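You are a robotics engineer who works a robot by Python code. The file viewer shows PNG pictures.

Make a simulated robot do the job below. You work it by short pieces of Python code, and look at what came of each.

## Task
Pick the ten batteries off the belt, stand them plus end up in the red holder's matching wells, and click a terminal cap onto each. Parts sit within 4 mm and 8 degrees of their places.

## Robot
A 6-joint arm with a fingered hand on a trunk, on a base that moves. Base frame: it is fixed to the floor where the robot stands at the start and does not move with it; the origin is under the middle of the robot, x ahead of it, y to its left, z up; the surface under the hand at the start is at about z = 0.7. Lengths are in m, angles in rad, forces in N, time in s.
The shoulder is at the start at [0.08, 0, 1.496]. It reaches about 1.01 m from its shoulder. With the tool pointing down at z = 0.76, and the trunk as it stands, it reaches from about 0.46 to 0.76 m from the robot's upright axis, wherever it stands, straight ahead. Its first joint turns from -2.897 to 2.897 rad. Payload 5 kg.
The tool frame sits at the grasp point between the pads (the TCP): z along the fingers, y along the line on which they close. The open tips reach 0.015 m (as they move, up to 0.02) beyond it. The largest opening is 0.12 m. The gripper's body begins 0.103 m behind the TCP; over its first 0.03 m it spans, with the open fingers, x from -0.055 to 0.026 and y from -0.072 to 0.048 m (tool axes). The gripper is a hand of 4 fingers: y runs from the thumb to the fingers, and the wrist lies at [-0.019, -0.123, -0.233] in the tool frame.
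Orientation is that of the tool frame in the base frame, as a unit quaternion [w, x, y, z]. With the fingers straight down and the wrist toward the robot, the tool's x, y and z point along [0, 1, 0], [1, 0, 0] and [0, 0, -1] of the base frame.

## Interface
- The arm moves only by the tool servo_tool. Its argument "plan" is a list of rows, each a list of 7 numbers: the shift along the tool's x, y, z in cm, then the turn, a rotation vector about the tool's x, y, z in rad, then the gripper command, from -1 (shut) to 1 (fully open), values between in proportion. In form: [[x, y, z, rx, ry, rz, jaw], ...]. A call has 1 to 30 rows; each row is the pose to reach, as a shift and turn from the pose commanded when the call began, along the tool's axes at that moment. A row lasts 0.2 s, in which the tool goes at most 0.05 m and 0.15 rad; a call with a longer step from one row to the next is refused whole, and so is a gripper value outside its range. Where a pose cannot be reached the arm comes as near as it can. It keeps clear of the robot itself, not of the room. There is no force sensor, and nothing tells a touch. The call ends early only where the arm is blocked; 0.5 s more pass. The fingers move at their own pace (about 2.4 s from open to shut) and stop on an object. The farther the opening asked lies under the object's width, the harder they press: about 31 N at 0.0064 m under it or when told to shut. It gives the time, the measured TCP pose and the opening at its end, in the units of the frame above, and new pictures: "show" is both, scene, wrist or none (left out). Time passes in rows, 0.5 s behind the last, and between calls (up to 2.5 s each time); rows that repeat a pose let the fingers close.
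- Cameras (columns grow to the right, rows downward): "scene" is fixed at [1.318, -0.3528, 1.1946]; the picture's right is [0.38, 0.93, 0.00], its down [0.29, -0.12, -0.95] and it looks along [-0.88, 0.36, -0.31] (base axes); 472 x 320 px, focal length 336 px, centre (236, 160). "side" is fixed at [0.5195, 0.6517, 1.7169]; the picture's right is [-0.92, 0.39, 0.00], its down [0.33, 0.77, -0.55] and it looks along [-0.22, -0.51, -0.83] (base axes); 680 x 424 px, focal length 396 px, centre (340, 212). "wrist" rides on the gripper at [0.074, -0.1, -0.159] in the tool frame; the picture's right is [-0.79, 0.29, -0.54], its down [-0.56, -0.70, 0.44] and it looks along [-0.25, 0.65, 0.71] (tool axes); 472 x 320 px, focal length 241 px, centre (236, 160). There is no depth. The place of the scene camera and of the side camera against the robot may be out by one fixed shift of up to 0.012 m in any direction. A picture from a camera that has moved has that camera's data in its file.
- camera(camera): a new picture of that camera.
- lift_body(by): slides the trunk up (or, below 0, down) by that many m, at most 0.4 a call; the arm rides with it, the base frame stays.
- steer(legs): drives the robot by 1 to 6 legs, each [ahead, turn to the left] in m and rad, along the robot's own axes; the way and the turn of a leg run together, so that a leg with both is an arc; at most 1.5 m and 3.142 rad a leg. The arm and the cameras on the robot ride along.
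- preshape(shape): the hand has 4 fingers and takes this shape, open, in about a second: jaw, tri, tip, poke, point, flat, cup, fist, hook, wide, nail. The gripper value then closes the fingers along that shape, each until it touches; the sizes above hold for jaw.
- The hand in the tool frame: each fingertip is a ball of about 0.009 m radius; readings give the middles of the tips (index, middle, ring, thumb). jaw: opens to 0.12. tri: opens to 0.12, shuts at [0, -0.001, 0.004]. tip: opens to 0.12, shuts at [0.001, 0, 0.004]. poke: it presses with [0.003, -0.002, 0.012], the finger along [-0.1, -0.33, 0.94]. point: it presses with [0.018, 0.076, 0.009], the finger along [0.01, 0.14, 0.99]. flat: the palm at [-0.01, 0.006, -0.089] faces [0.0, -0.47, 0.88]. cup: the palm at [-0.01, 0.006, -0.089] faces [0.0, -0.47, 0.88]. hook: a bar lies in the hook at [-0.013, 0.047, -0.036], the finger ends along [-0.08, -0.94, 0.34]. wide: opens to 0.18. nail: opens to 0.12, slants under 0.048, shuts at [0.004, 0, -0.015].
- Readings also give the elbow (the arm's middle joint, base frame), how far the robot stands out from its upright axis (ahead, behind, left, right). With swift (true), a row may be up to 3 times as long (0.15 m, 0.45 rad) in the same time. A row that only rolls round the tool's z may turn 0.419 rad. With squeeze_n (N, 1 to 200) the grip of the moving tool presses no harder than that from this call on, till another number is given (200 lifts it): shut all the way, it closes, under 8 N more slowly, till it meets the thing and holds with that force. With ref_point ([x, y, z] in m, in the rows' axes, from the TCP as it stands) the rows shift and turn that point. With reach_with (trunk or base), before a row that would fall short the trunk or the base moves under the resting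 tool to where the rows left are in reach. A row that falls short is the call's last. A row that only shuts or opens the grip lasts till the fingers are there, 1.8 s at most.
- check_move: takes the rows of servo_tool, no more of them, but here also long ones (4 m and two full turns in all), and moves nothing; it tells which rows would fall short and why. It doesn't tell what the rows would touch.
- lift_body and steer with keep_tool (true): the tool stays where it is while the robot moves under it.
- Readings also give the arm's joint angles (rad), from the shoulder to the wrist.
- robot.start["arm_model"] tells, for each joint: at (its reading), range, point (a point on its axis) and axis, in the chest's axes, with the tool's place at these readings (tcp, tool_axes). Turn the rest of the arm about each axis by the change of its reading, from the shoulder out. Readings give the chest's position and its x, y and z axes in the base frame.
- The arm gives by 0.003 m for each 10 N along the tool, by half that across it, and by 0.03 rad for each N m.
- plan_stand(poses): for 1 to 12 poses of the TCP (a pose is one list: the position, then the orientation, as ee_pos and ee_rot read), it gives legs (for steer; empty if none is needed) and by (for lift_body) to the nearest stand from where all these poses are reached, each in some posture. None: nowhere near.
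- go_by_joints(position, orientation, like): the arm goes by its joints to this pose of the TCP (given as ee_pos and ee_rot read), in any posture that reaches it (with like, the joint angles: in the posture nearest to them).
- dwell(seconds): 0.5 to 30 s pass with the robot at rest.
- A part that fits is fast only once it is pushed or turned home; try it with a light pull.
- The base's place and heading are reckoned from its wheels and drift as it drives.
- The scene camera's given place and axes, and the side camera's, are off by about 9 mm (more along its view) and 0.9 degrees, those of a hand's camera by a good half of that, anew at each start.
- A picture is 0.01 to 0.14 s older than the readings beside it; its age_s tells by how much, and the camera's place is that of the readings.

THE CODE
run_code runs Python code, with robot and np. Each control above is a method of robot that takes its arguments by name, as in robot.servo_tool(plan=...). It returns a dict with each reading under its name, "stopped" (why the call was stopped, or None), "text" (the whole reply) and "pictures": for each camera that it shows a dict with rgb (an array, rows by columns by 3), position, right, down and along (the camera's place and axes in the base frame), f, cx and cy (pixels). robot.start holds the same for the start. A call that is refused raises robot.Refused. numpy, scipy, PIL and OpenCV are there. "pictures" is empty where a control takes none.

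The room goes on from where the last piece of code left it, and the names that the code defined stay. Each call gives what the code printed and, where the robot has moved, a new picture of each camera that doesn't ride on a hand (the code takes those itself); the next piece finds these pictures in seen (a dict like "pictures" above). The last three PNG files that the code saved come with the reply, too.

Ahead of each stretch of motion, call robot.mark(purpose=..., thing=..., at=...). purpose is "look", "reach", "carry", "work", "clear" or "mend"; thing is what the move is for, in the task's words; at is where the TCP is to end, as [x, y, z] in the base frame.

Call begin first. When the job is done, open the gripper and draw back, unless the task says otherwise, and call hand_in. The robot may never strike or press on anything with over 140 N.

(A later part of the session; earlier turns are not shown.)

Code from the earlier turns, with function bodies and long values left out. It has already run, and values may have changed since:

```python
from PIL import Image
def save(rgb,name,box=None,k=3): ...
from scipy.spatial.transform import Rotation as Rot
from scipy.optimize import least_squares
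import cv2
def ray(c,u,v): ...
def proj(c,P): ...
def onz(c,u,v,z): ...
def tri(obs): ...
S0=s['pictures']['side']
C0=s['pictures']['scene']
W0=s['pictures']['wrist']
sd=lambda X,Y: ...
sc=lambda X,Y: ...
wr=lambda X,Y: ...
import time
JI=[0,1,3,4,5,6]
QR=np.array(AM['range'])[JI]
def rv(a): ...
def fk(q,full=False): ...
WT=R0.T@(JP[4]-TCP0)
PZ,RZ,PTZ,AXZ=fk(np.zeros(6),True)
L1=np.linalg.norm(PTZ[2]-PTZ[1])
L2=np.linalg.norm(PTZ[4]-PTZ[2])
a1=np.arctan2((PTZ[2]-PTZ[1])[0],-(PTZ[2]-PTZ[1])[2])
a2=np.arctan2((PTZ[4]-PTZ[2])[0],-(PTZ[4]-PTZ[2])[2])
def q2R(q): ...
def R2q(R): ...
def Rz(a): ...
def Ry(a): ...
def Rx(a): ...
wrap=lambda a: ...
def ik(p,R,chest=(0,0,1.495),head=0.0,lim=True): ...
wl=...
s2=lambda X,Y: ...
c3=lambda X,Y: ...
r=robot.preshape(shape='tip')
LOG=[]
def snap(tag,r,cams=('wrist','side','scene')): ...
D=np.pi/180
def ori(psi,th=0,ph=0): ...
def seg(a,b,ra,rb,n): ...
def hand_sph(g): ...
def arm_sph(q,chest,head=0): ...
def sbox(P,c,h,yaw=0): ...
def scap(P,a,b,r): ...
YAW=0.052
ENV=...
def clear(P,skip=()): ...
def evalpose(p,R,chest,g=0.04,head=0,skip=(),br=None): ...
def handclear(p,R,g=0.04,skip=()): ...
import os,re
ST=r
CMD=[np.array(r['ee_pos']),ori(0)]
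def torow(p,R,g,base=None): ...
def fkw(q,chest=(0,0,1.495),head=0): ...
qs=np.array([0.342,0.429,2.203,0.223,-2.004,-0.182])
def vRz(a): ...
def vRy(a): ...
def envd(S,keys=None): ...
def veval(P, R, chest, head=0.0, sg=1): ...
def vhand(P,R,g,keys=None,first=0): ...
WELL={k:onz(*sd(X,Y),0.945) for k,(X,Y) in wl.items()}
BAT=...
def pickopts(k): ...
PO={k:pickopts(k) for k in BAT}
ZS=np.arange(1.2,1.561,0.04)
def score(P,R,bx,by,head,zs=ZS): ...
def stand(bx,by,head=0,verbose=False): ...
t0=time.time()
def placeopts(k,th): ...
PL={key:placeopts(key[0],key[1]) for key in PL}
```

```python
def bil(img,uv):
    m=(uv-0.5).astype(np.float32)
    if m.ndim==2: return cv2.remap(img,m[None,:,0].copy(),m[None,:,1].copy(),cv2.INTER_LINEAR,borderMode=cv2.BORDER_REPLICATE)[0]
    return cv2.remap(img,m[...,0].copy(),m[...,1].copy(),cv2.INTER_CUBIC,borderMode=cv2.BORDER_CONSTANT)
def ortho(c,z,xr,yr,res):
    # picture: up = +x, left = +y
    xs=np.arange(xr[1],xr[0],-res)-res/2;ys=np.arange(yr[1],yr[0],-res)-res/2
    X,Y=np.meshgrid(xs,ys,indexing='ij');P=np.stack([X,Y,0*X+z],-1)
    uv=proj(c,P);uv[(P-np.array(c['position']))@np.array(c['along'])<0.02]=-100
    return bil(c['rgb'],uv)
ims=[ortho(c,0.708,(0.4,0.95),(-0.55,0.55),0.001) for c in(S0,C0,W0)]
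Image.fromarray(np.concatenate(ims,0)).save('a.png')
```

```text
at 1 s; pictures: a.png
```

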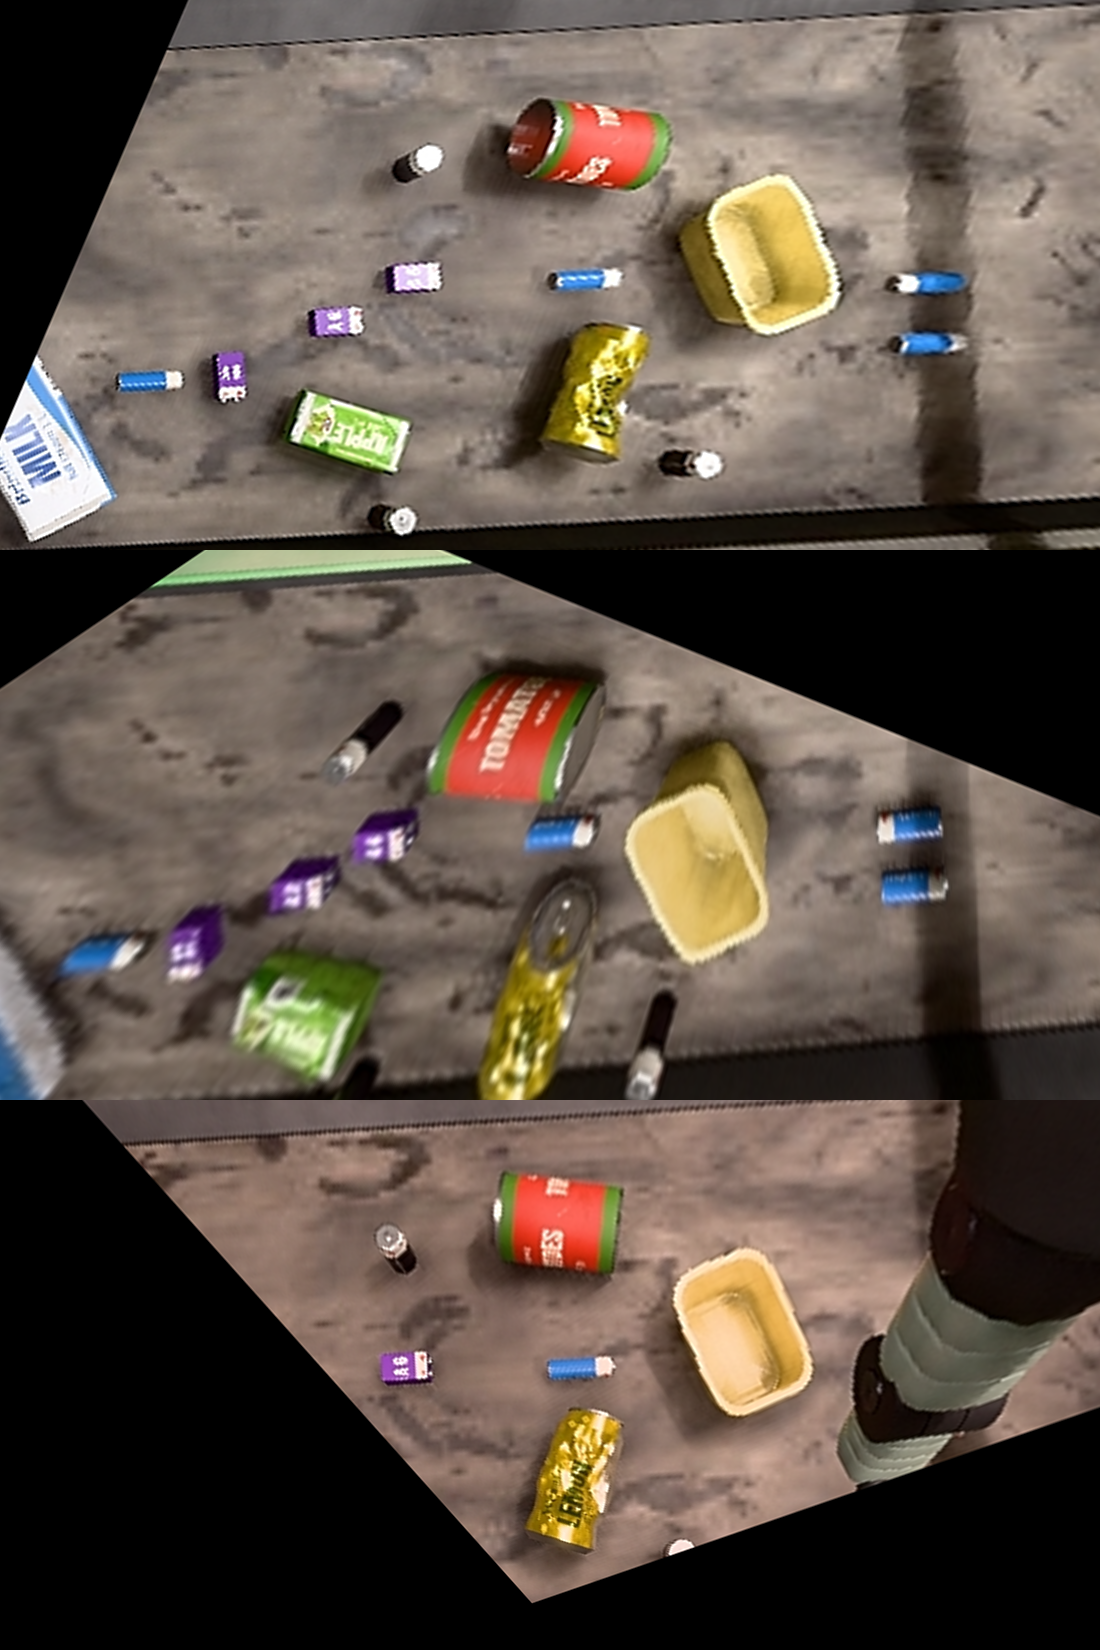

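```python
from scipy.spatial.transform import Slerp
def state(r=None):
    r=r or ST
    return np.array(r['ee_pos']),q2R(r['ee_rot']),np.array(r['chest position']),np.array(r['joint angles'])[JI]
def headof(r=None):
    r=r or ST;a=r['chest axes'][0];return float(np.arctan2(a[1],a[0]))
GAP=0.12
def iknear(p,R,qr,chest,head,lim=False):
    c=[q for q in ik(p,R,chest,head,lim=lim)]
    if not c: return None
    c=[qr+wrap(q-qr) for q in c]
    return min(c,key=lambda q:np.abs(q-qr).sum())
def ikf(p,R,chest,head,sg=-1):
    c=[q for q in ik(p,R,chest,head,lim=False)[:2] if np.sign(q[4])==sg]
    return c[0] if c else None
def W(p,R,g=None,v=0.04,w=0.13,j=False,sg=-1): return dict(p=np.array(p,float),R=R,g=g,v=v,w=w,j=j,sg=sg)
def mkpath(wps,start=None,smooth=1.5):
    p,R,chest,q=start or state();head=headof();g=GAP
    T=[0.];Ps=[p];Qs=[Rot.from_matrix(R).as_quat()];Gs=[g]
    for w in wps:
        g1=g if w['g'] is None else w['g'];n=40;pa,Ra=p,R
        if w['j']: qa=iknear(p,R,q,chest,head);qb=ikf(w['p'],w['R'],chest,head,w['sg']);ea=p-fkw(qa,chest,head)[0];eb=w['p']-fkw(qb,chest,head)[0]
        dr=Rot.from_matrix(Ra.T@w['R']).as_rotvec()
        for t in np.linspace(0,1,n+1)[1:]:
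            if w['j']:
                pn,Rn=fkw(qa+(qb-qa)*t,chest,head);pn=pn+ea*(1-t)+eb*t
                if t==1: Rn=w['R']
            else: pn=pa+(w['p']-pa)*t;Rn=Ra@rv(dr*t)
            dt=max(np.linalg.norm(pn-p)/w['v'],Rot.from_matrix(R.T@Rn).magnitude()/w['w'],abs(g1-g)/n/0.0105,1e-4)
            p,R=pn,Rn;qq=Rot.from_matrix(R).as_quat();qq*=np.sign(qq@Qs[-1])
            T.append(T[-1]+dt);Ps.append(p);Qs.append(qq);Gs.append(g+(g1-g)*t)
            qn=iknear(p,R,q,chest,head);q=q if qn is None else qn
        g=g1
    T=np.array(T);X=np.c_[Ps,Qs,Gs];N=max(1,int(np.ceil(T[-1]+smooth-0.05)));out=[]
    for t in np.linspace(0,T[-1]+smooth,N+1)[1:]:
        ts=np.linspace(t-smooth,t,15);x=np.array([np.interp(ts,T,X[:,i]).mean() for i in range(8)])
        out.append((x[:3],Rot.from_quat(x[3:7]).as_matrix(),x[7]))
    return out
def audit(path,start=None,skip=(),held=None,verbose=True):
    p,R,chest,q=start or state();head=headof();worst={};Q=[q]
    for i,(p,R,g) in enumerate(path):
        qn=iknear(p,R,q,chest,head)
        if qn is None: print('row',i,'out of reach');continue
        q=qn;Q.append(q);hs=hand_sph(max(g,0.018))
        if held is not None: hs=np.r_[hs,held]
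        hs=np.c_[hs[:,:3]@R.T+p,hs[:,3]]
        for tag,S in(('hand',hs),('arm',arm_sph(q,chest,head))):
            for k,v in clear(S,skip).items():
                if v<worst.get((tag,k),(9,))[0]: worst[(tag,k)]=(round(float(v),3),i)
    Q=np.array(Q)
    if verbose:
        print('rows',len(path),'q end',Q[-1].round(2),'lim margin',np.minimum(Q-QR[:,0],QR[:,1]-Q)[1:].min(0).round(2),'min|q6|',np.abs(Q[:,4]).min().round(2),'max dq',np.abs(np.diff(Q,axis=0)).max(0).round(2))
        print('  close:',{k:v for k,v in worst.items() if v[0]<0.035})
    return Q,worst
def rows(path,base=None):
    b=base or state()[:2];return [torow(p,R,float(np.clip(g/0.06-1,-1,1)),b) for p,R,g in path]
def chk(path):
    t=robot.check_move(plan=rows(path[:30] if len(path)<=30 else [path[int(i)] for i in np.linspace(0,len(path)-1,30)]))['text'].split('\n')[0];print('  check:',t[:300]);return t.startswith('every')
def brief(r):
    print('t',r['time_s'],'pos',r['ee_pos'],'gap',r['finger_gap'],'tips',r['fingertips'][0],r['fingertips'][3],'q',r['joint angles'],'chest',r['chest position'],'stopped',r['stopped'])
def go(path,tag,**kw):
    global ST,GAP
    assert len(path)<=30,len(path)
    r=robot.servo_tool(plan=rows(path),**kw);ST=r;GAP=path[-1][2];brief(r)
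    p,R=state()[:2];print('  err mm',((p-path[-1][0])*1000).round(1),'deg',(Rot.from_matrix(R@path[-1][1].T).as_rotvec()/D).round(2))
    if r['stopped'] or 'short' in r['text']: print(r['text'])
    return snap(tag,r)
pa=mkpath([W([0.66,0.10,0.93],ori(2,10),0.052)])
audit(pa)
if chk(pa):
    robot.mark(purpose='reach',thing='9 V battery',at=[0.677,0.135,0.725])
    d=go(pa,'N1a');save(d['wrist']['rgb'],'a.png',None,3)
```

```text
rows 11 q end [-0.08  0.21  1.63  0.12 -1.18  0.09] lim margin [2.54 1.35 0.37 2.65 0.02 2.83] min|q6| 1.18 max dq [0.05 0.05 0.09 0.02 0.09 0.03]
  close: {}
  check: every row is in reach
t 3.6 pos [0.6585, 0.0994, 0.9287] gap 0.052 tips [0.0009, 0.0331, 0.0054] [-0.0004, -0.0353, 0.0032] q [-0.079, 0.206, 0.0, 1.623, 0.122, -1.175, 0.096] chest [0.0007, -0.0, 1.4947] stopped None
  err mm [-1.5 -0.6 -1.3] deg [ 0.14  0.08 -0.12]
at 4 s; pictures: scene, side, a.png
```

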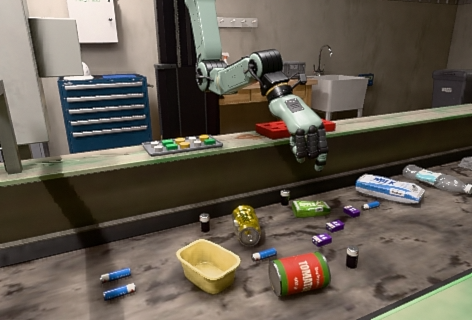

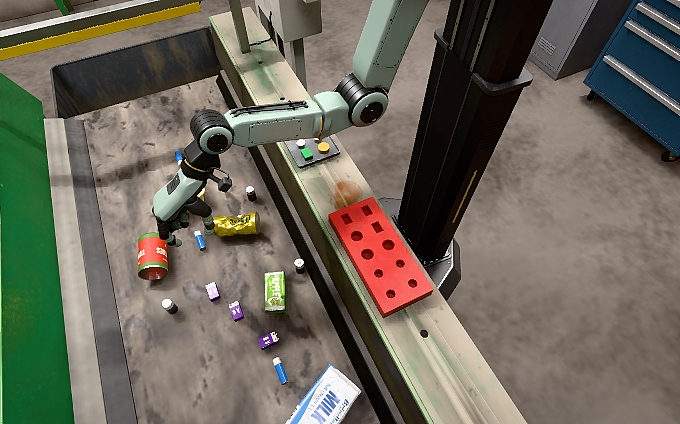

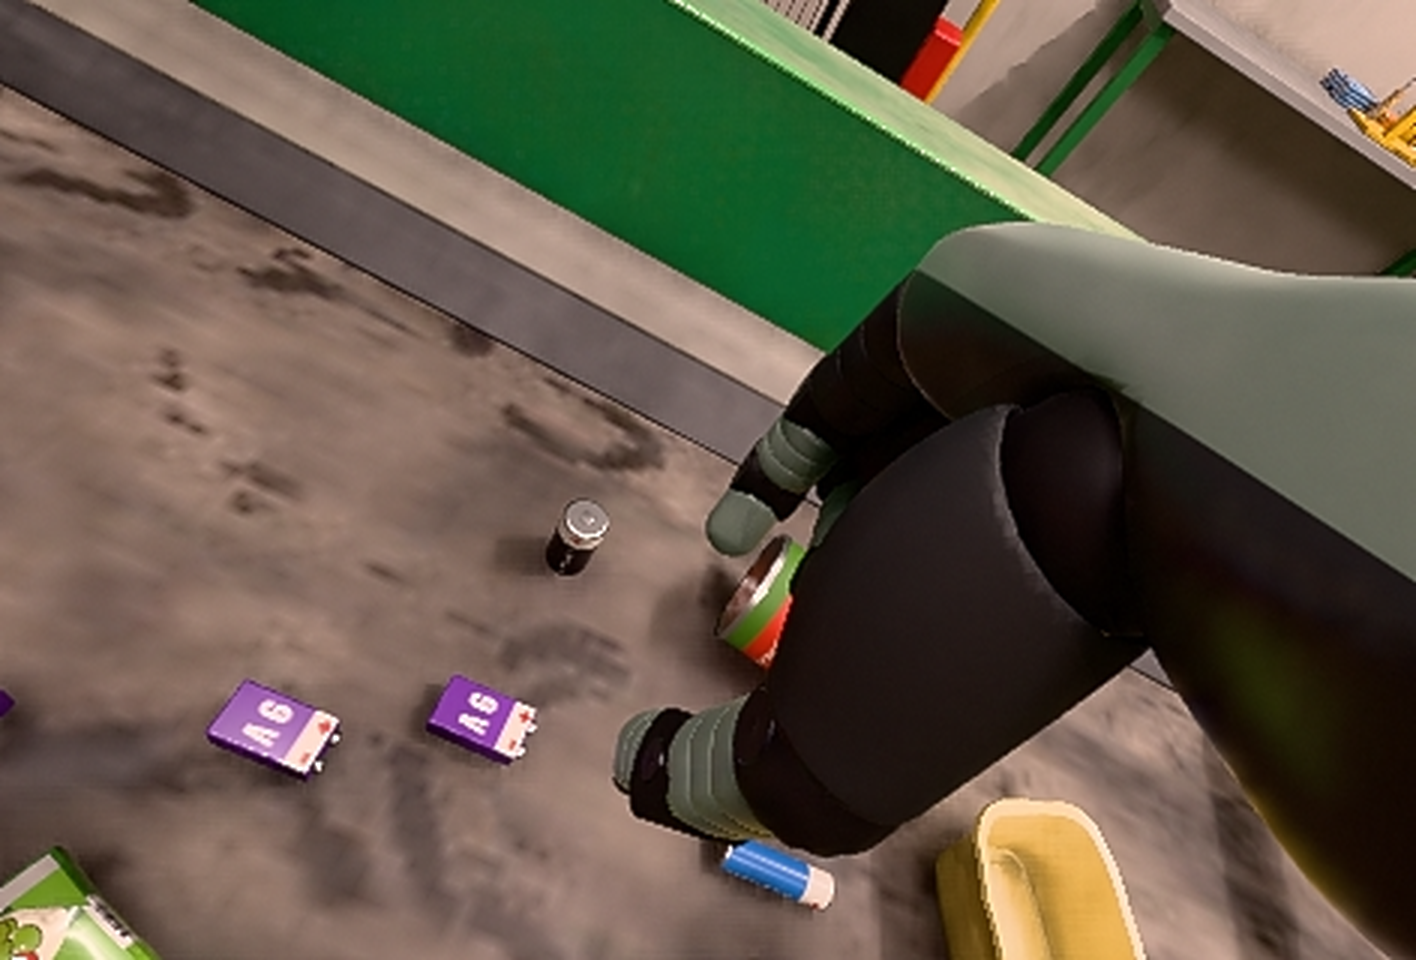

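```python
def camR(c): 
    M=np.c_[c['right'],c['down'],c['along']];u,_,v=np.linalg.svd(M);return u@v
def mkcam(c,R,t): 
    o=dict(c);o.update(position=t,right=R[:,0],down=R[:,1],along=R[:,2]);return o
for d in LOG:
    p,R=state(d['r'])[:2];c=d['wrist'];print(R.T@(c['position']-p),Rot.from_matrix(R.T@camR(c)).as_rotvec())
MT=np.mean([state(d['r'])[1].T@(d['wrist']['position']-state(d['r'])[0]) for d in LOG],0)
MR=Rot.from_matrix([state(d['r'])[1].T@camR(d['wrist']) for d in LOG]).mean().as_matrix()
CAL={'side':np.zeros(6),'scene':np.zeros(6),'wrist':np.zeros(6),'zb':0.708,'dv':{}}
def toolpose(i,cal=None):
    cal=cal or CAL;c=LOG[i]['wrist'];R=camR(c)@MR.T;p=c['position']-R@MT
    if i in cal['dv']: e=cal['dv'][i];p=p+e[3:];R=rv(e[:3])@R
    return p,R
def cam(i,name,cal=None):
    cal=cal or CAL;c=LOG[i][name];e=cal[name]
    if name=='wrist':
        p,R=toolpose(i,cal);return mkcam(c,R@rv(e[:3])@MR,p+R@(MT+e[3:]))
    return mkcam(c,rv(e[:3])@camR(c),c['position']+e[3:])
def rays(c,uv):
    d=np.c_[(uv[:,0]-c['cx'])/c['f'],(uv[:,1]-c['cy'])/c['f'],np.ones(len(uv))]@np.array([c['right'],c['down'],c['along']])
    return d/np.linalg.norm(d,axis=1)[:,None]
def vonz(c,uv,z):
    d=rays(c,uv);o=np.array(c['position']);return o+d*((z-o[2])/d[:,2])[:,None]
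def sphmask(c,S,m=None,grow=1.15):
    h,w=c['rgb'].shape[:2];m=np.zeros((h,w),np.uint8) if m is None else m
    for s_ in S:
        z=(s_[:3]-c['position'])@c['along']
        if z<s_[3]*1.3: continue
        u=proj(c,s_[:3]);rad=c['f']*s_[3]*grow*np.linalg.norm(s_[:3]-c['position'])/z/z+2
        cv2.circle(m,(int(u[0]),int(u[1])),int(rad),255,-1)
    return m
PALM=(np.array([(900,270),(960,215),(1416,260),(1416,960),(1280,960),(1130,670),(880,860),(740,860),(740,660),(800,500),(790,380)])/3).astype(np.int32)
def robmask(i,name):
    c=cam(i,name);r=LOG[i]['r'];p,R,chest,q=state(r);hs=hand_sph(max(r['finger_gap'],0.018))
    if name=='wrist': hs=hs[:19]
    S=np.c_[hs[:,:3]@R.T+p,hs[:,3]+0.002]
    if name!='wrist': S=np.r_[S,arm_sph(q,chest,headof(r))]
    m=sphmask(c,S)
    if name=='wrist': cv2.fillPoly(m,[PALM],255)
    return m
def beltmask(i,name):
    c=cam(i,name);m=robmask(i,name);rgb=c['rgb'].astype(np.float32);g=rgb.mean(2)
    ch=rgb/(g[...,None]+12);h,w=g.shape
    uv=np.stack(np.meshgrid(np.arange(w)+.5,np.arange(h)+.5),-1).reshape(-1,2);dd=rays(c,uv);P=vonz(c,uv,CAL['zb']);xb=(P[:,0]+YAW*P[:,1]).reshape(h,w)
    on=(dd[:,2].reshape(h,w)<-0.2)&(xb>0.445)&(xb<0.905)&(np.abs(P[:,1]).reshape(h,w)<0.68)
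    o=np.array(c['position']);t=(0.913-o[2])/dd[:,2];Pl=o+dd*t[:,None];xl=(Pl[:,0]+YAW*Pl[:,1]).reshape(h,w)
    if o[2]>0.913 and o[0]<0.7: on&=xl>0.385
    if not(on&(m==0)).any(): return np.zeros((h,w),np.uint8)
    med=np.median(ch[on&(m==0)],0);gm=np.median(g[on&(m==0)])
    bad=(np.abs(ch-med).max(2)>0.16)&(g>45)|(g>gm*1.6)|(g<22)
    bad=cv2.dilate(cv2.morphologyEx(bad.astype(np.uint8),cv2.MORPH_CLOSE,np.ones((7,7),np.uint8)),np.ones((5,5),np.uint8))
    return (on&(m==0)&(bad==0)).astype(np.uint8)*255
XR,YR,RES=(0.40,0.96),(-0.66,0.66),0.001
_oc={}
def beltortho(i,name):
    c=dict(cam(i,name));c['rgb']=np.log(c['rgb'].astype(np.float32).mean(2)+10);o=ortho(c,CAL['zb'],XR,YR,RES)
    c['rgb']=beltmask(i,name);m=(ortho(c,CAL['zb'],XR,YR,RES)>250).astype(np.float32)
    return o,m
def gb(x,m,s_): return cv2.GaussianBlur(x*m,(0,0),s_)/(cv2.GaussianBlur(m,(0,0),s_)+1e-4)
def beltmatch(a,b,sr=6,hp=22,thr=0.72,cache=None):
    cache={} if cache is None else cache
    for k in(a,b):
        if k not in cache: cache[k]=beltortho(*k)
    (A,ma),(B,mb)=cache[a],cache[b];m=ma*mb
    if m.sum()<3000: return None
    lo=1.3 if a[1]==b[1]=='wrist' else 2.2
    A=(gb(A,ma,lo)-gb(A,ma,9))*ma;B=(gb(B,mb,lo)-gb(B,mb,9))*mb;out=[]
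    for y in range(hp+sr,A.shape[0]-hp-sr,hp):
        for x in range(hp+sr,A.shape[1]-hp-sr,hp):
            if m[y-hp:y+hp,x-hp:x+hp].mean()<0.93: continue
            T=A[y-hp:y+hp,x-hp:x+hp]
            if T.std()<0.012: continue
            C=cv2.matchTemplate(B[y-hp-sr:y+hp+sr,x-hp-sr:x+hp+sr],T,cv2.TM_CCOEFF_NORMED);iy,ix=np.unravel_index(C.argmax(),C.shape)
            if C[iy,ix]<thr or min(iy,ix)<1 or max(iy,ix)>=2*sr: continue
            n=C[iy-1:iy+2,ix-1:ix+2];g=np.array([n[2,1]-n[0,1],n[1,2]-n[1,0]])/2;xy=(n[2,2]+n[0,0]-n[0,2]-n[2,0])/4
            H=-np.array([[n[2,1]+n[0,1]-2*n[1,1],xy],[xy,n[1,2]+n[1,0]-2*n[1,1]]])
            if np.linalg.eigvalsh(H).min()<0.004: continue
            dl=np.linalg.solve(H,g)+[iy-sr,ix-sr]
            Pa=np.array([XR[1]-y*RES,YR[1]-x*RES,CAL['zb']]);Pb=Pa-np.r_[dl*RES,0]
            Wt=np.linalg.cholesky(H/(1.02-C[iy,ix])).T/RES*2.0
            out.append((proj(cam(*a),Pa),proj(cam(*b),Pb),Wt))
    if len(out)<3: return None
    return dict(a=a,b=b,ua=np.array([o[0] for o in out]),ub=np.array([o[1] for o in out]),W=np.array([o[2] for o in out]))
def mres(m,cal=None):
    cal=cal or CAL;e=(vonz(cam(*m['a'],cal),m['ua'],cal['zb'])-vonz(cam(*m['b'],cal),m['ub'],cal['zb']))[:,:2];return e
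V=[(0,'side'),(0,'scene'),(0,'wrist'),(2,'wrist')];cache={};BM=[]
for i in range(4):
    for j in range(i+1,4):
        m=beltmatch(V[i],V[j],sr=26,thr=0.7,cache=cache)
        if m: e=mres(m);print(V[i],V[j],len(e),np.median(e,0),e.std(0));BM.append(m)
Image.fromarray(np.concatenate([np.clip((cache[v][0]-3.5)*150*cache[v][1],0,255).astype(np.uint8)[::2,::2] for v in V],0)).save('a.png')
```

```text
[ 0.0725 -0.1001 -0.1589] [-0.6076  0.8392  2.4548]
[ 0.0725 -0.1001 -0.1589] [-0.6081  0.8395  2.4551]
[ 0.0738 -0.0997 -0.1589] [-0.6074  0.8417  2.4533]
(0, 'side') (0, 'scene') 158 [-0.0052 -0.0152] [0.0079 0.0059]
(0, 'side') (0, 'wrist') 129 [-0.0098  0.0025] [0.0033 0.0028]
(0, 'side') (2, 'wrist') 114 [-0.007  -0.0024] [0.0031 0.0029]
(0, 'scene') (0, 'wrist') 40 [-0.001   0.0135] [0.0019 0.002 ]
(0, 'scene') (2, 'wrist') 92 [-0.0023  0.0128] [0.0014 0.0024]
(0, 'wrist') (2, 'wrist') 68 [-0.0001 -0.0022] [0.0004 0.0026]
at 4 s; pictures: a.png
```

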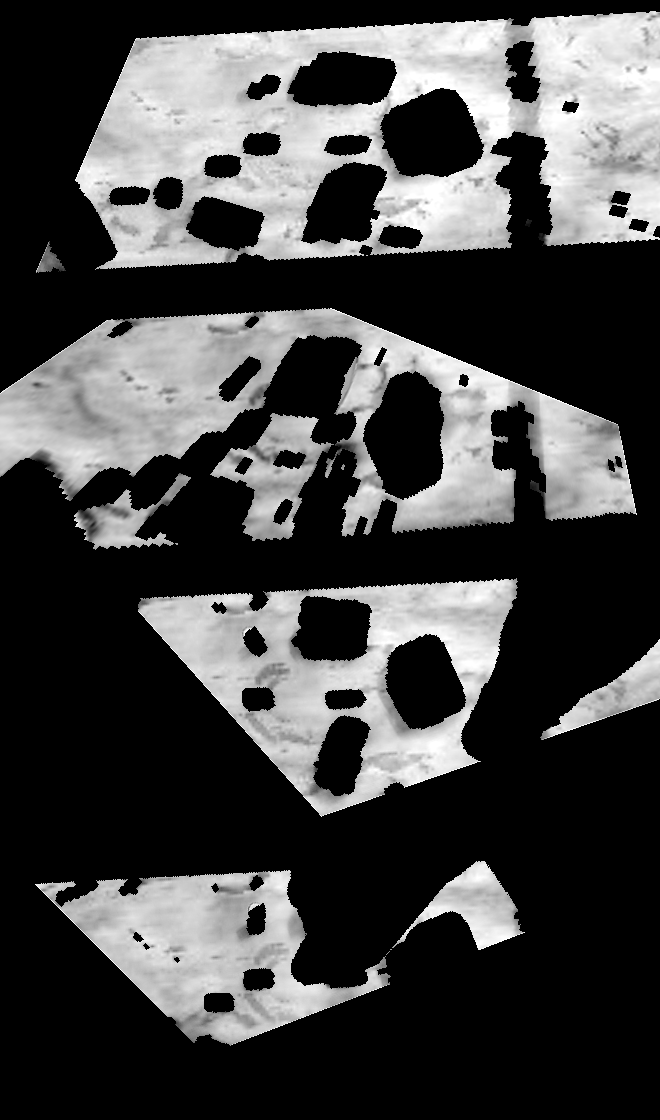

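```python
PM=[[(0,'side',120+X/4,80+Y/4),(0,'scene',80+x/4,100+y/4)] for (X,Y),(x,y) in [((836,538),(768,121)),((1010,467),(703,96)),((1253,840),(942,68)),((1055,938),(1022,88)),((657,139),(314,188)),((748,293),(519,160)),((815,268),(497,146))]]
EXTRA=[]
def unpack(x,views):
    cal={'side':x[:6],'scene':x[6:12],'wrist':x[12:18],'zb':x[18],'dv':{v:x[19+6*k:25+6*k] for k,v in enumerate(views)}};return cal
def ba(views,sv=(0.001,0.0004),verbose=True):
    x0=np.r_[CAL['side'],CAL['scene'],CAL['wrist'],CAL['zb'],np.concatenate([CAL['dv'].get(v,np.zeros(6)) for v in views])]
    pri=np.r_[[0.012]*3,[0.01]*3,[0.012]*3,[0.01]*3,[0.007]*3,[0.004]*3,1,([sv[0]]*3+[sv[1]]*3)*len(views)];xm=np.zeros(len(x0));xm[18]=0.708
    def f(x):
        cal=unpack(x,views);out=[(x-xm)/pri]
        for m in BM:
            e=np.einsum('nij,nj->ni',m['W'],mres(m,cal));n2=(e**2).sum(1,keepdims=True)+1e-9
            out.append((e*np.sqrt(np.log1p(n2)/n2)).ravel())
        for o in PM:
            P,_=tri([(cam(i,n,cal),u,v) for i,n,u,v in o])
            out+= [(proj(cam(i,n,cal),P)-[u,v])/0.6 for i,n,u,v in o]
        for g in EXTRA: out.append(g(cal))
        return np.concatenate(out)
    so=least_squares(f,x0,x_scale=np.minimum(pri,0.01),max_nfev=40);CAL.update(unpack(so.x,views));sd_=np.sqrt(np.diag(np.linalg.inv(so.jac.T@so.jac)))
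    if verbose:
        for k,sl in(('side',slice(0,6)),('scene',slice(6,12)),('wrist',slice(12,18)),('zb',slice(18,19))): print(k,so.x[sl],'+-',sd_[sl])
        for v in views: print(v,CAL['dv'][v])
        print('cost',so.cost,'n',len(so.fun))
    return so
def rematch(V,sr=6,thr=0.78,pairs=None):
    cache={};out=[]
    for i in range(len(V)):
        for j in range(i+1,len(V)):
            if pairs and not pairs(V[i],V[j]): continue
            m=beltmatch(V[i],V[j],sr=sr,thr=thr,cache=cache)
            if m: out.append(m)
    return out
so=ba([0,2],verbose=False);BM=rematch(V);so=ba([0,2])
for m in BM: e=mres(m);print(m['a'],m['b'],len(e),np.median(np.abs(e),0))
def view(c,name,center=None,half=(60,45),k=8,pts=(),lines=(),circles=()):
    h,w=c['rgb'].shape[:2]
    if center is None: x0,y0,x1,y1=0,0,w,h
    else:
        u=proj(c,center) if len(center)==3 else center;x0,y0=int(u[0]-half[0]),int(u[1]-half[1]);x1,y1=x0+2*half[0],y0+2*half[1]
    im=np.array(Image.fromarray(c['rgb']).crop((x0,y0,x1,y1)).resize(((x1-x0)*k,(y1-y0)*k),Image.BICUBIC));o=np.array([x0,y0])
    T=lambda u:np.round(((u-o)*k-0.5)*16).astype(np.int32)
    for P in pts: cv2.circle(im,tuple(int(a) for a in T(proj(c,P))),2*16,(0,255,255),-1,cv2.LINE_AA,4)
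    for L in lines: cv2.polylines(im,[T(proj(c,L))],False,(0,255,0),1,cv2.LINE_AA,4)
    for P,rad in circles:
        v=P-c['position'];v=v/np.linalg.norm(v);a=np.cross(v,[0.1,0.2,1]);a/=np.linalg.norm(a);b=np.cross(v,a);t=np.linspace(0,2*np.pi,40)[:,None]
        cv2.polylines(im,[T(proj(c,P+rad*(np.cos(t)*a+np.sin(t)*b)))],False,(255,255,0),1,cv2.LINE_AA,4)
    if name: Image.fromarray(im).save(name)
    return im
def tips(i,cal=None):
    p,R=toolpose(i,cal);f=np.array(LOG[i]['r']['fingertips']);return [p+R@f[0],p+R@f[3]]
def sheet(ims,name,cols=2):
    h=max(i.shape[0] for i in ims);w=max(i.shape[1] for i in ims);rws=(len(ims)+cols-1)//cols;o=np.zeros((h*rws,w*cols,3),np.uint8)
    for n,i in enumerate(ims): o[n//cols*h:n//cols*h+i.shape[0],n%cols*w:n%cols*w+i.shape[1]]=i
    Image.fromarray(o).save(name)
ims=[]
for i in(1,2):
    for n in('wrist','side','scene'):
        t=tips(i);hf,k=((60,60),4) if n=='wrist' else((30,30),8)
        if n=='wrist' and i==1: hf,k=(120,120),2
        ims.append(view(cam(i,n),None,(t[0]+t[1])/2,hf,k,circles=[(a,0.009) for a in t]))
sheet(ims,'a.png',3)
```

```text
side [-0.0015 -0.0003  0.0113 -0.      0.0052  0.0057] +- [0.0005 0.0008 0.0025 0.0038 0.0025 0.0026]
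scene [-0.0137 -0.0054 -0.001  -0.006  -0.0005  0.0088] +- [0.0003 0.0004 0.0025 0.0043 0.0043 0.003 ]
wrist [ 0.0019  0.0055 -0.0007 -0.0002  0.0006  0.0007] +- [0.0011 0.0008 0.0025 0.0032 0.0035 0.0029]
zb [0.7088] +- [0.0039]
0 [ 0.0012  0.      0.0005 -0.      0.0001 -0.0001]
2 [-0.0011  0.     -0.0005  0.     -0.0001  0.    ]
cost 99.59121270962568 n 1315
(0, 'side') (0, 'scene') 185 [0.0002 0.0003]
(0, 'side') (0, 'wrist') 126 [0.0001 0.0002]
(0, 'side') (2, 'wrist') 112 [0.0001 0.0003]
(0, 'scene') (0, 'wrist') 44 [0.0001 0.0003]
(0, 'scene') (2, 'wrist') 93 [0.0001 0.0002]
(0, 'wrist') (2, 'wrist') 68 [0.0001 0.0002]
at 4 s; pictures: a.png
```

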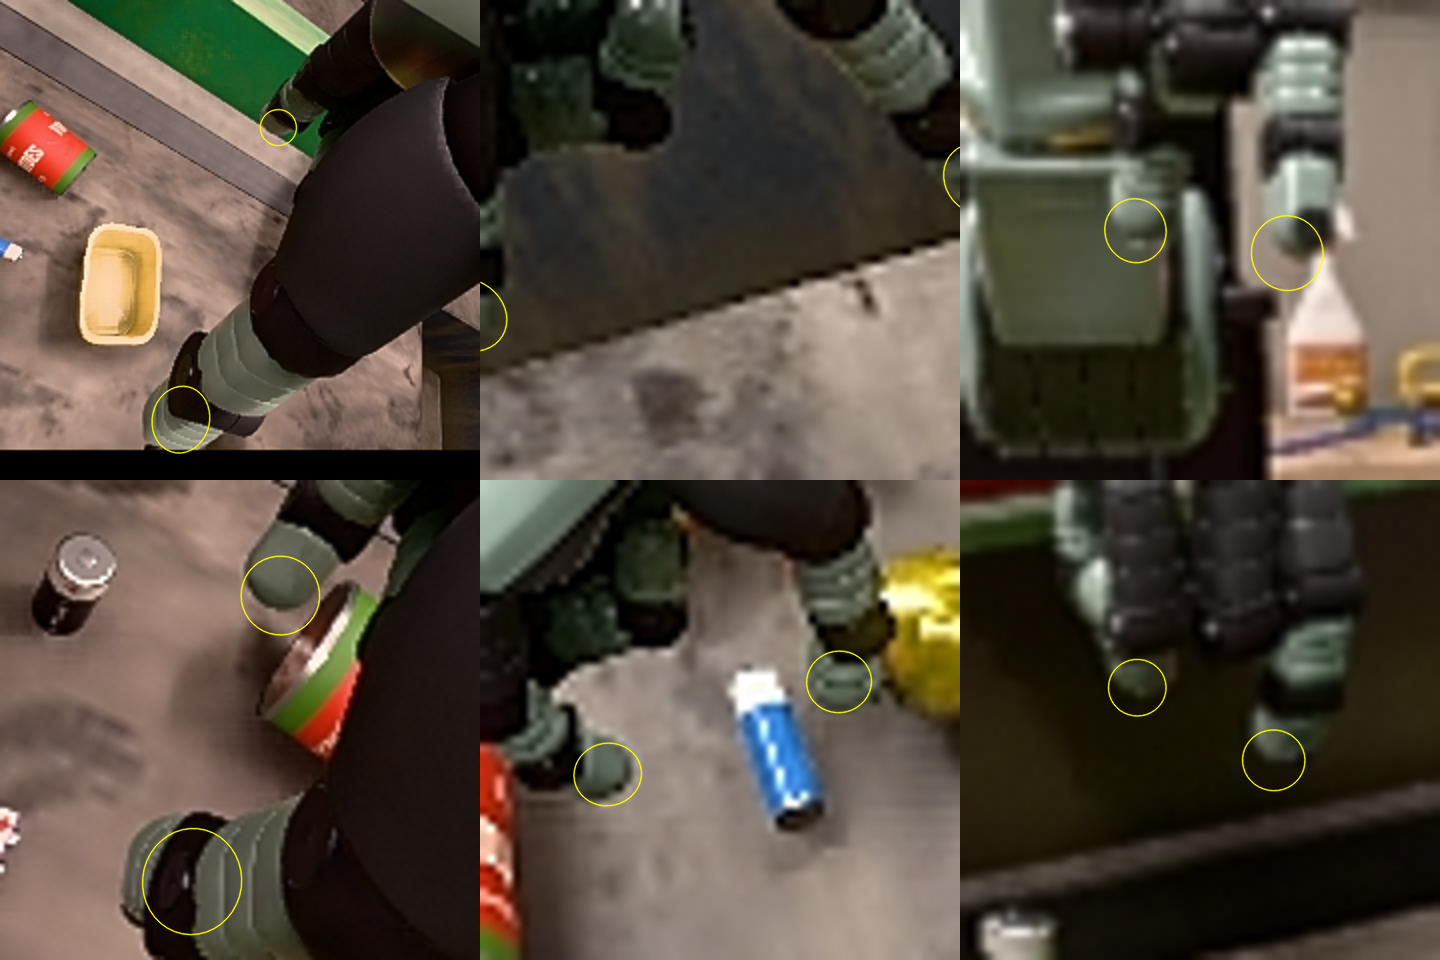

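```python
def boxlines(c,R,h):
    c=np.array(c);h=np.array(h);L=[]
    for ax in range(3):
        o=[a for a in range(3) if a!=ax]
        for s1 in(-1,1):
            for s2 in(-1,1):
                a=np.zeros(3);a[o[0]]=s1;a[o[1]]=s2;a[ax]=-1;b=a.copy();b[ax]=1;L.append(np.array([c+R@(a*h),c+R@(b*h)]))
    return L
cw=cam(2,'wrist');zt=CAL['zb']+0.0175
for cs in([(456,674),(531,705),(506,757),(427,722)],[(247,680),(339,717),(304,772),(207,732)]):
    P=vonz(cw,np.array(cs)/3,zt);print(P,P.mean(0),np.linalg.norm(P-np.roll(P,1,0),axis=1),np.degrees(np.arctan2(*(P[1]+P[2]-P[0]-P[3])[1::-1])))
c1=vonz(cw,np.array([(456,674),(531,705),(506,757),(427,722)])/3,zt).mean(0);c2=vonz(cw,np.array([(247,680),(339,717),(304,772),(207,732)])/3,zt).mean(0)
ims=[view(cam(2,'wrist'),None,c1,(30,25),10),view(cam(2,'wrist'),None,c2,(30,25),10),view(cam(0,'wrist'),None,c1,(30,25),10),view(cam(0,'side'),None,c1,(20,16),15)]
sheet(ims,'a.png',2)
```

```text
[[0.6887 0.167  0.7263]
 [0.6922 0.1268 0.7263]
 [0.6647 0.1255 0.7263]
 [0.6625 0.1664 0.7263]] [0.677  0.1464 0.7263] [0.0262 0.0403 0.0276 0.0409] -85.97123988009402
[[0.6438 0.2439 0.7263]
 [0.6473 0.2013 0.7263]
 [0.6216 0.1996 0.7263]
 [0.619  0.2426 0.7263]] [0.6329 0.2218 0.7263] [0.0249 0.0428 0.0257 0.043 ] -85.93819626046174
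at 4 s; pictures: a.png
```

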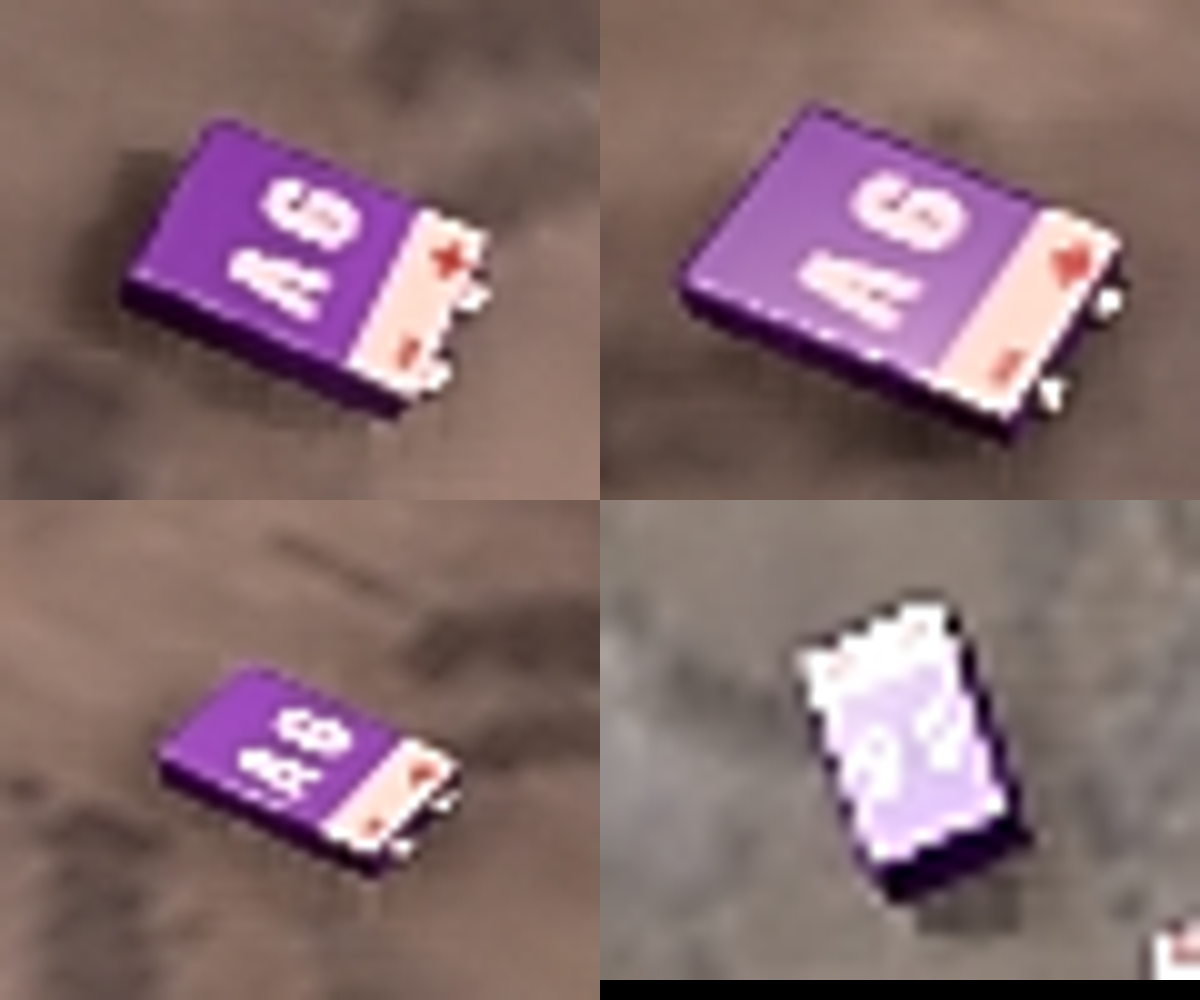

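```python
PIN=np.array([0.0003,-0.001,0.0043])
def tcp(pinch,R): return np.array(pinch)-R@PIN
Rg=ori(4,28)
pa=mkpath([W(tcp([0.678,0.1345,0.77],Rg),Rg,0.048,v=0.035)])
audit(pa)
if chk(pa):
    d=go(pa,'N1b');save(d['wrist']['rgb'],'a.png',None,3)
def addviews(i,names=('wrist',),others=None,sr=8):
    cache={};n=0
    for nm in names:
        for v in (others or VB):
            m=beltmatch(v,(i,nm),sr=sr,thr=0.78,cache=cache)
            if m: BM.append(m);e=mres(m);print(v,len(e),np.median(e,0));n+=1
        if n: VB.append((i,nm))
VB=list(V);addviews(3)
so=ba([0,2,3])
for d in LOG:
    p,R=state(d['r'])[:2];c=d['wrist'];print(R.T@(c['position']-p),Rot.from_matrix(R.T@camR(c)).as_rotvec(), fkw(state(d['r'])[3],state(d['r'])[2],headof(d['r']))[0]-p)
```

```text
rows 7 q end [ 0.01  0.36  0.84  0.75 -0.67 -0.38] lim margin [2.79 1.36 0.81 2.12 0.86 2.62] min|q6| 0.67 max dq [0.02 0.05 0.17 0.14 0.1  0.14]
  close: {}
  check: every row is in reach
t 5.5 pos [0.6791, 0.1323, 0.7744] gap 0.0498 tips [-0.0005, 0.0327, 0.0045] [-0.0003, -0.0342, 0.0034] q [0.005, 0.368, 0.0, 0.833, 0.752, -0.665, -0.389] chest [0.0005, 0.0002, 1.4947] stopped None
  err mm [-0.1  0.   0.7] deg [0.01 0.14 0.13]
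(0, 'side') 78 [0.0016 0.003 ]
(0, 'scene') 98 [0.0018 0.0031]
(0, 'wrist') 32 [0.0018 0.0028]
(2, 'wrist') 97 [0.0017 0.0029]
side [-0.0015 -0.0004  0.0143 -0.0015  0.0046  0.0013] +- [0.0005 0.0008 0.0018 0.0036 0.0013 0.0016]
scene [-0.0136 -0.0054  0.0019 -0.003  -0.0007  0.0034] +- [0.0003 0.0004 0.0018 0.0041 0.0031 0.0014]
wrist [ 0.002   0.0057 -0.0036 -0.0023  0.0013  0.006 ] +- [0.0009 0.0007 0.0018 0.0022 0.0035 0.0013]
zb [0.7025] +- [0.0021]
0 [ 0.001  -0.0001  0.0005  0.      0.0001  0.    ]
2 [-0.0013  0.0005 -0.0005 -0.0004 -0.0004 -0.0001]
3 [ 0.0004 -0.0004 -0.0001  0.0004  0.0003  0.0001]
cost 138.7301897219795 n 1931
[ 0.0725 -0.1001 -0.1589] [-0.6076  0.8392  2.4548] [-0.0001  0.0002 -0.0017]
[ 0.0725 -0.1001 -0.1589] [-0.6081  0.8395  2.4551] [-0.     -0.0003 -0.0019]
[ 0.0738 -0.0997 -0.1589] [-0.6074  0.8417  2.4533] [ 0.001   0.0009 -0.0012]
[ 0.0736 -0.1012 -0.1585] [-0.6084  0.8427  2.4515] [ 0.0003  0.001  -0.0008]
at 6 s; pictures: scene, side, a.png
```

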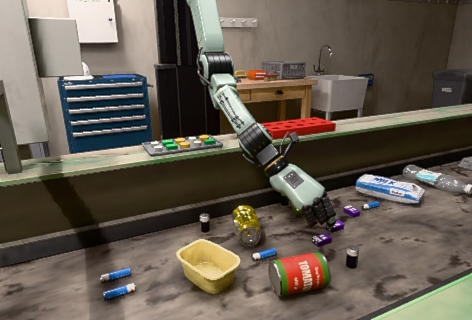

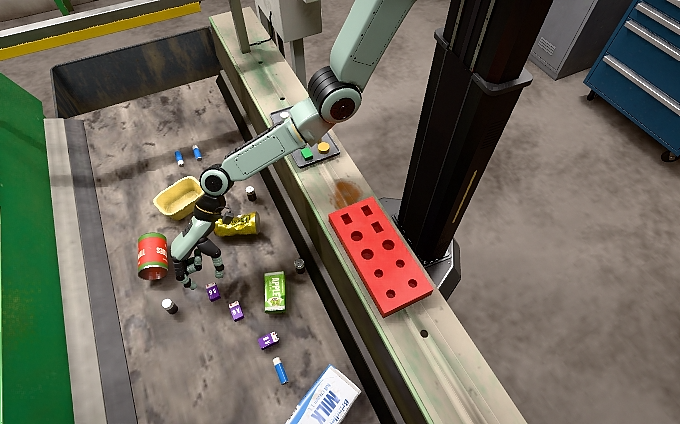

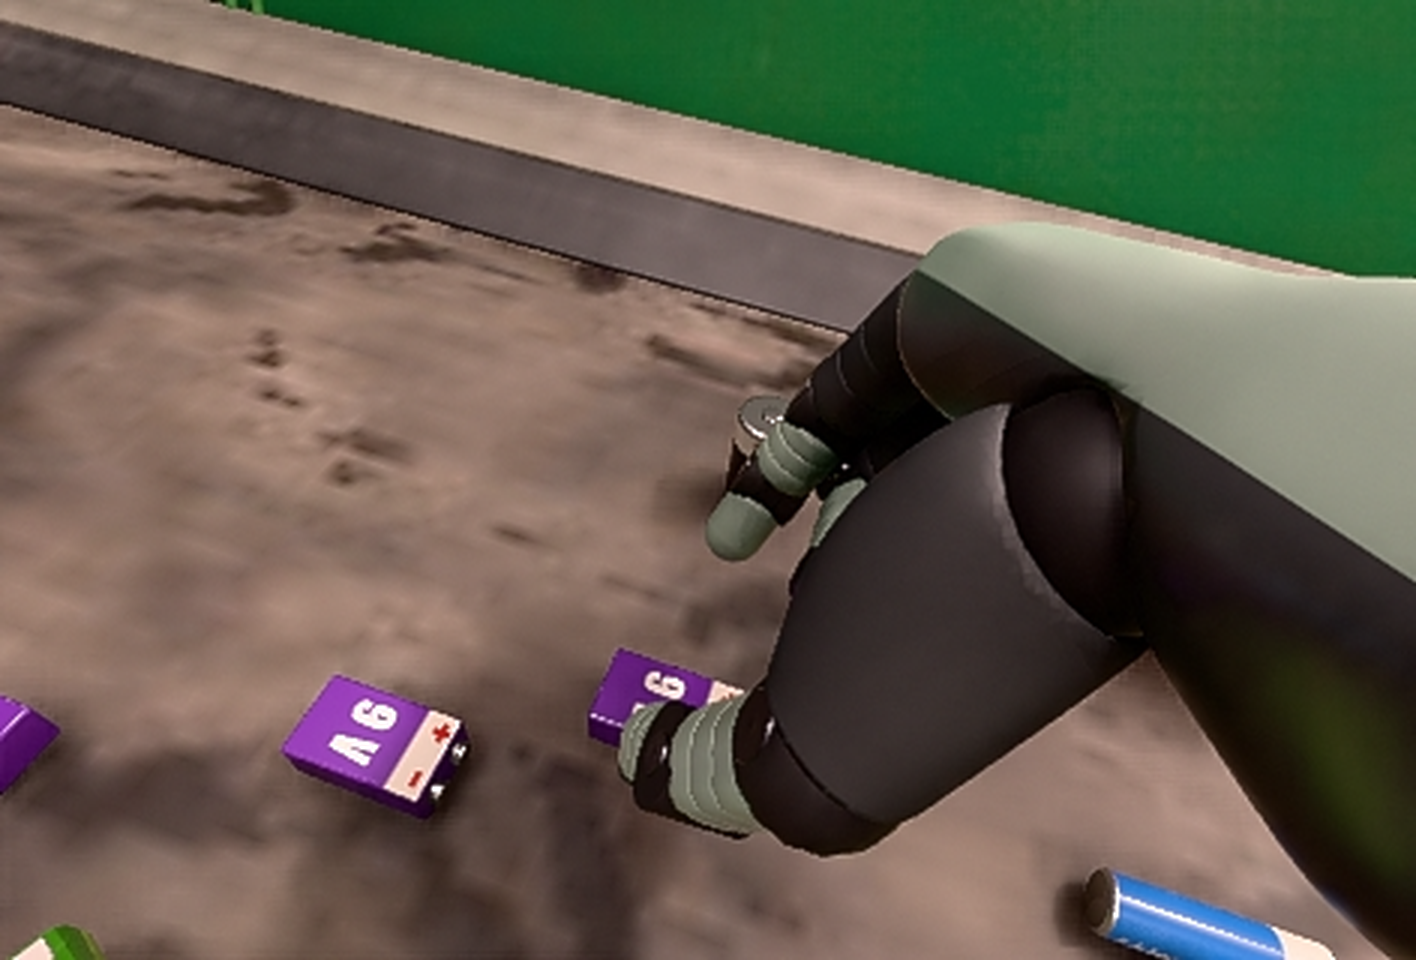

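```python
# chain of commanded poses
pc,Rc=np.array(LOG[1]['r']['ee_pos']),ori(0)
tg=[(np.array([0.66,0.10,0.93]),ori(2,10)),(tcp([0.678,0.1345,0.77],Rg),Rg)]
nocal={'dv':{}}
print(1,'cam-cmd',(toolpose(1,nocal)[0]-pc)*1000,Rot.from_matrix(toolpose(1,nocal)[1]@Rc.T).as_rotvec()*1000)
for i,(p,R) in zip((1,2),tg):
    pb,Rb=state(LOG[i]['r'])[:2];pc=pc+Rc@(Rb.T@(p-pb));Rc=Rc@Rb.T@R
    pe,Re=state(LOG[i+1]['r'])[:2];pk,Rk=toolpose(i+1,nocal);pf,Rf=fkw(state(LOG[i+1]['r'])[3],state(LOG[i+1]['r'])[2],headof(LOG[i+1]['r']))
    for nm,(pp,RR) in(('ee',(pe,Re)),('cam',(pk,Rk)),('fk',(pf,Rf))): print(i+1,nm,(pp-pc)*1000,Rot.from_matrix(RR@Rc.T).as_rotvec()*1000)
ims=[]
for i in(2,3):
    for n in('wrist','side','scene'):
        t=tips(i);hf,k=((60,60),4) if n=='wrist' else((24,24),10)
        ims.append(view(cam(i,n),None,(t[0]+t[1])/2,hf,k,circles=[(a,0.009) for a in t]))
sheet(ims,'a.png',3)
```

```text
1 cam-cmd [-0.2347 -0.5349  0.0005] [-1.5457 -1.0123 -0.7095]
2 ee [-1.1359 -0.9641 -1.4994] [ 0.9937  0.0204 -2.1447]
2 cam [-0.687   0.0284 -1.2849] [ 1.1748 -1.2276 -1.4383]
2 fk [-0.1125 -0.018  -2.7045] [ 0.0358 -0.2367 -1.5137]
3 ee [-1.1255 -0.8459 -0.723 ] [1.1406 2.4755 0.0988]
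3 cam [-1.9103 -0.1681 -0.4394] [ 0.4531 -0.3686  0.9085]
3 fk [-0.7866  0.1278 -1.5725] [ 2.3394 -0.0725  0.9369]
at 6 s; pictures: a.png
```

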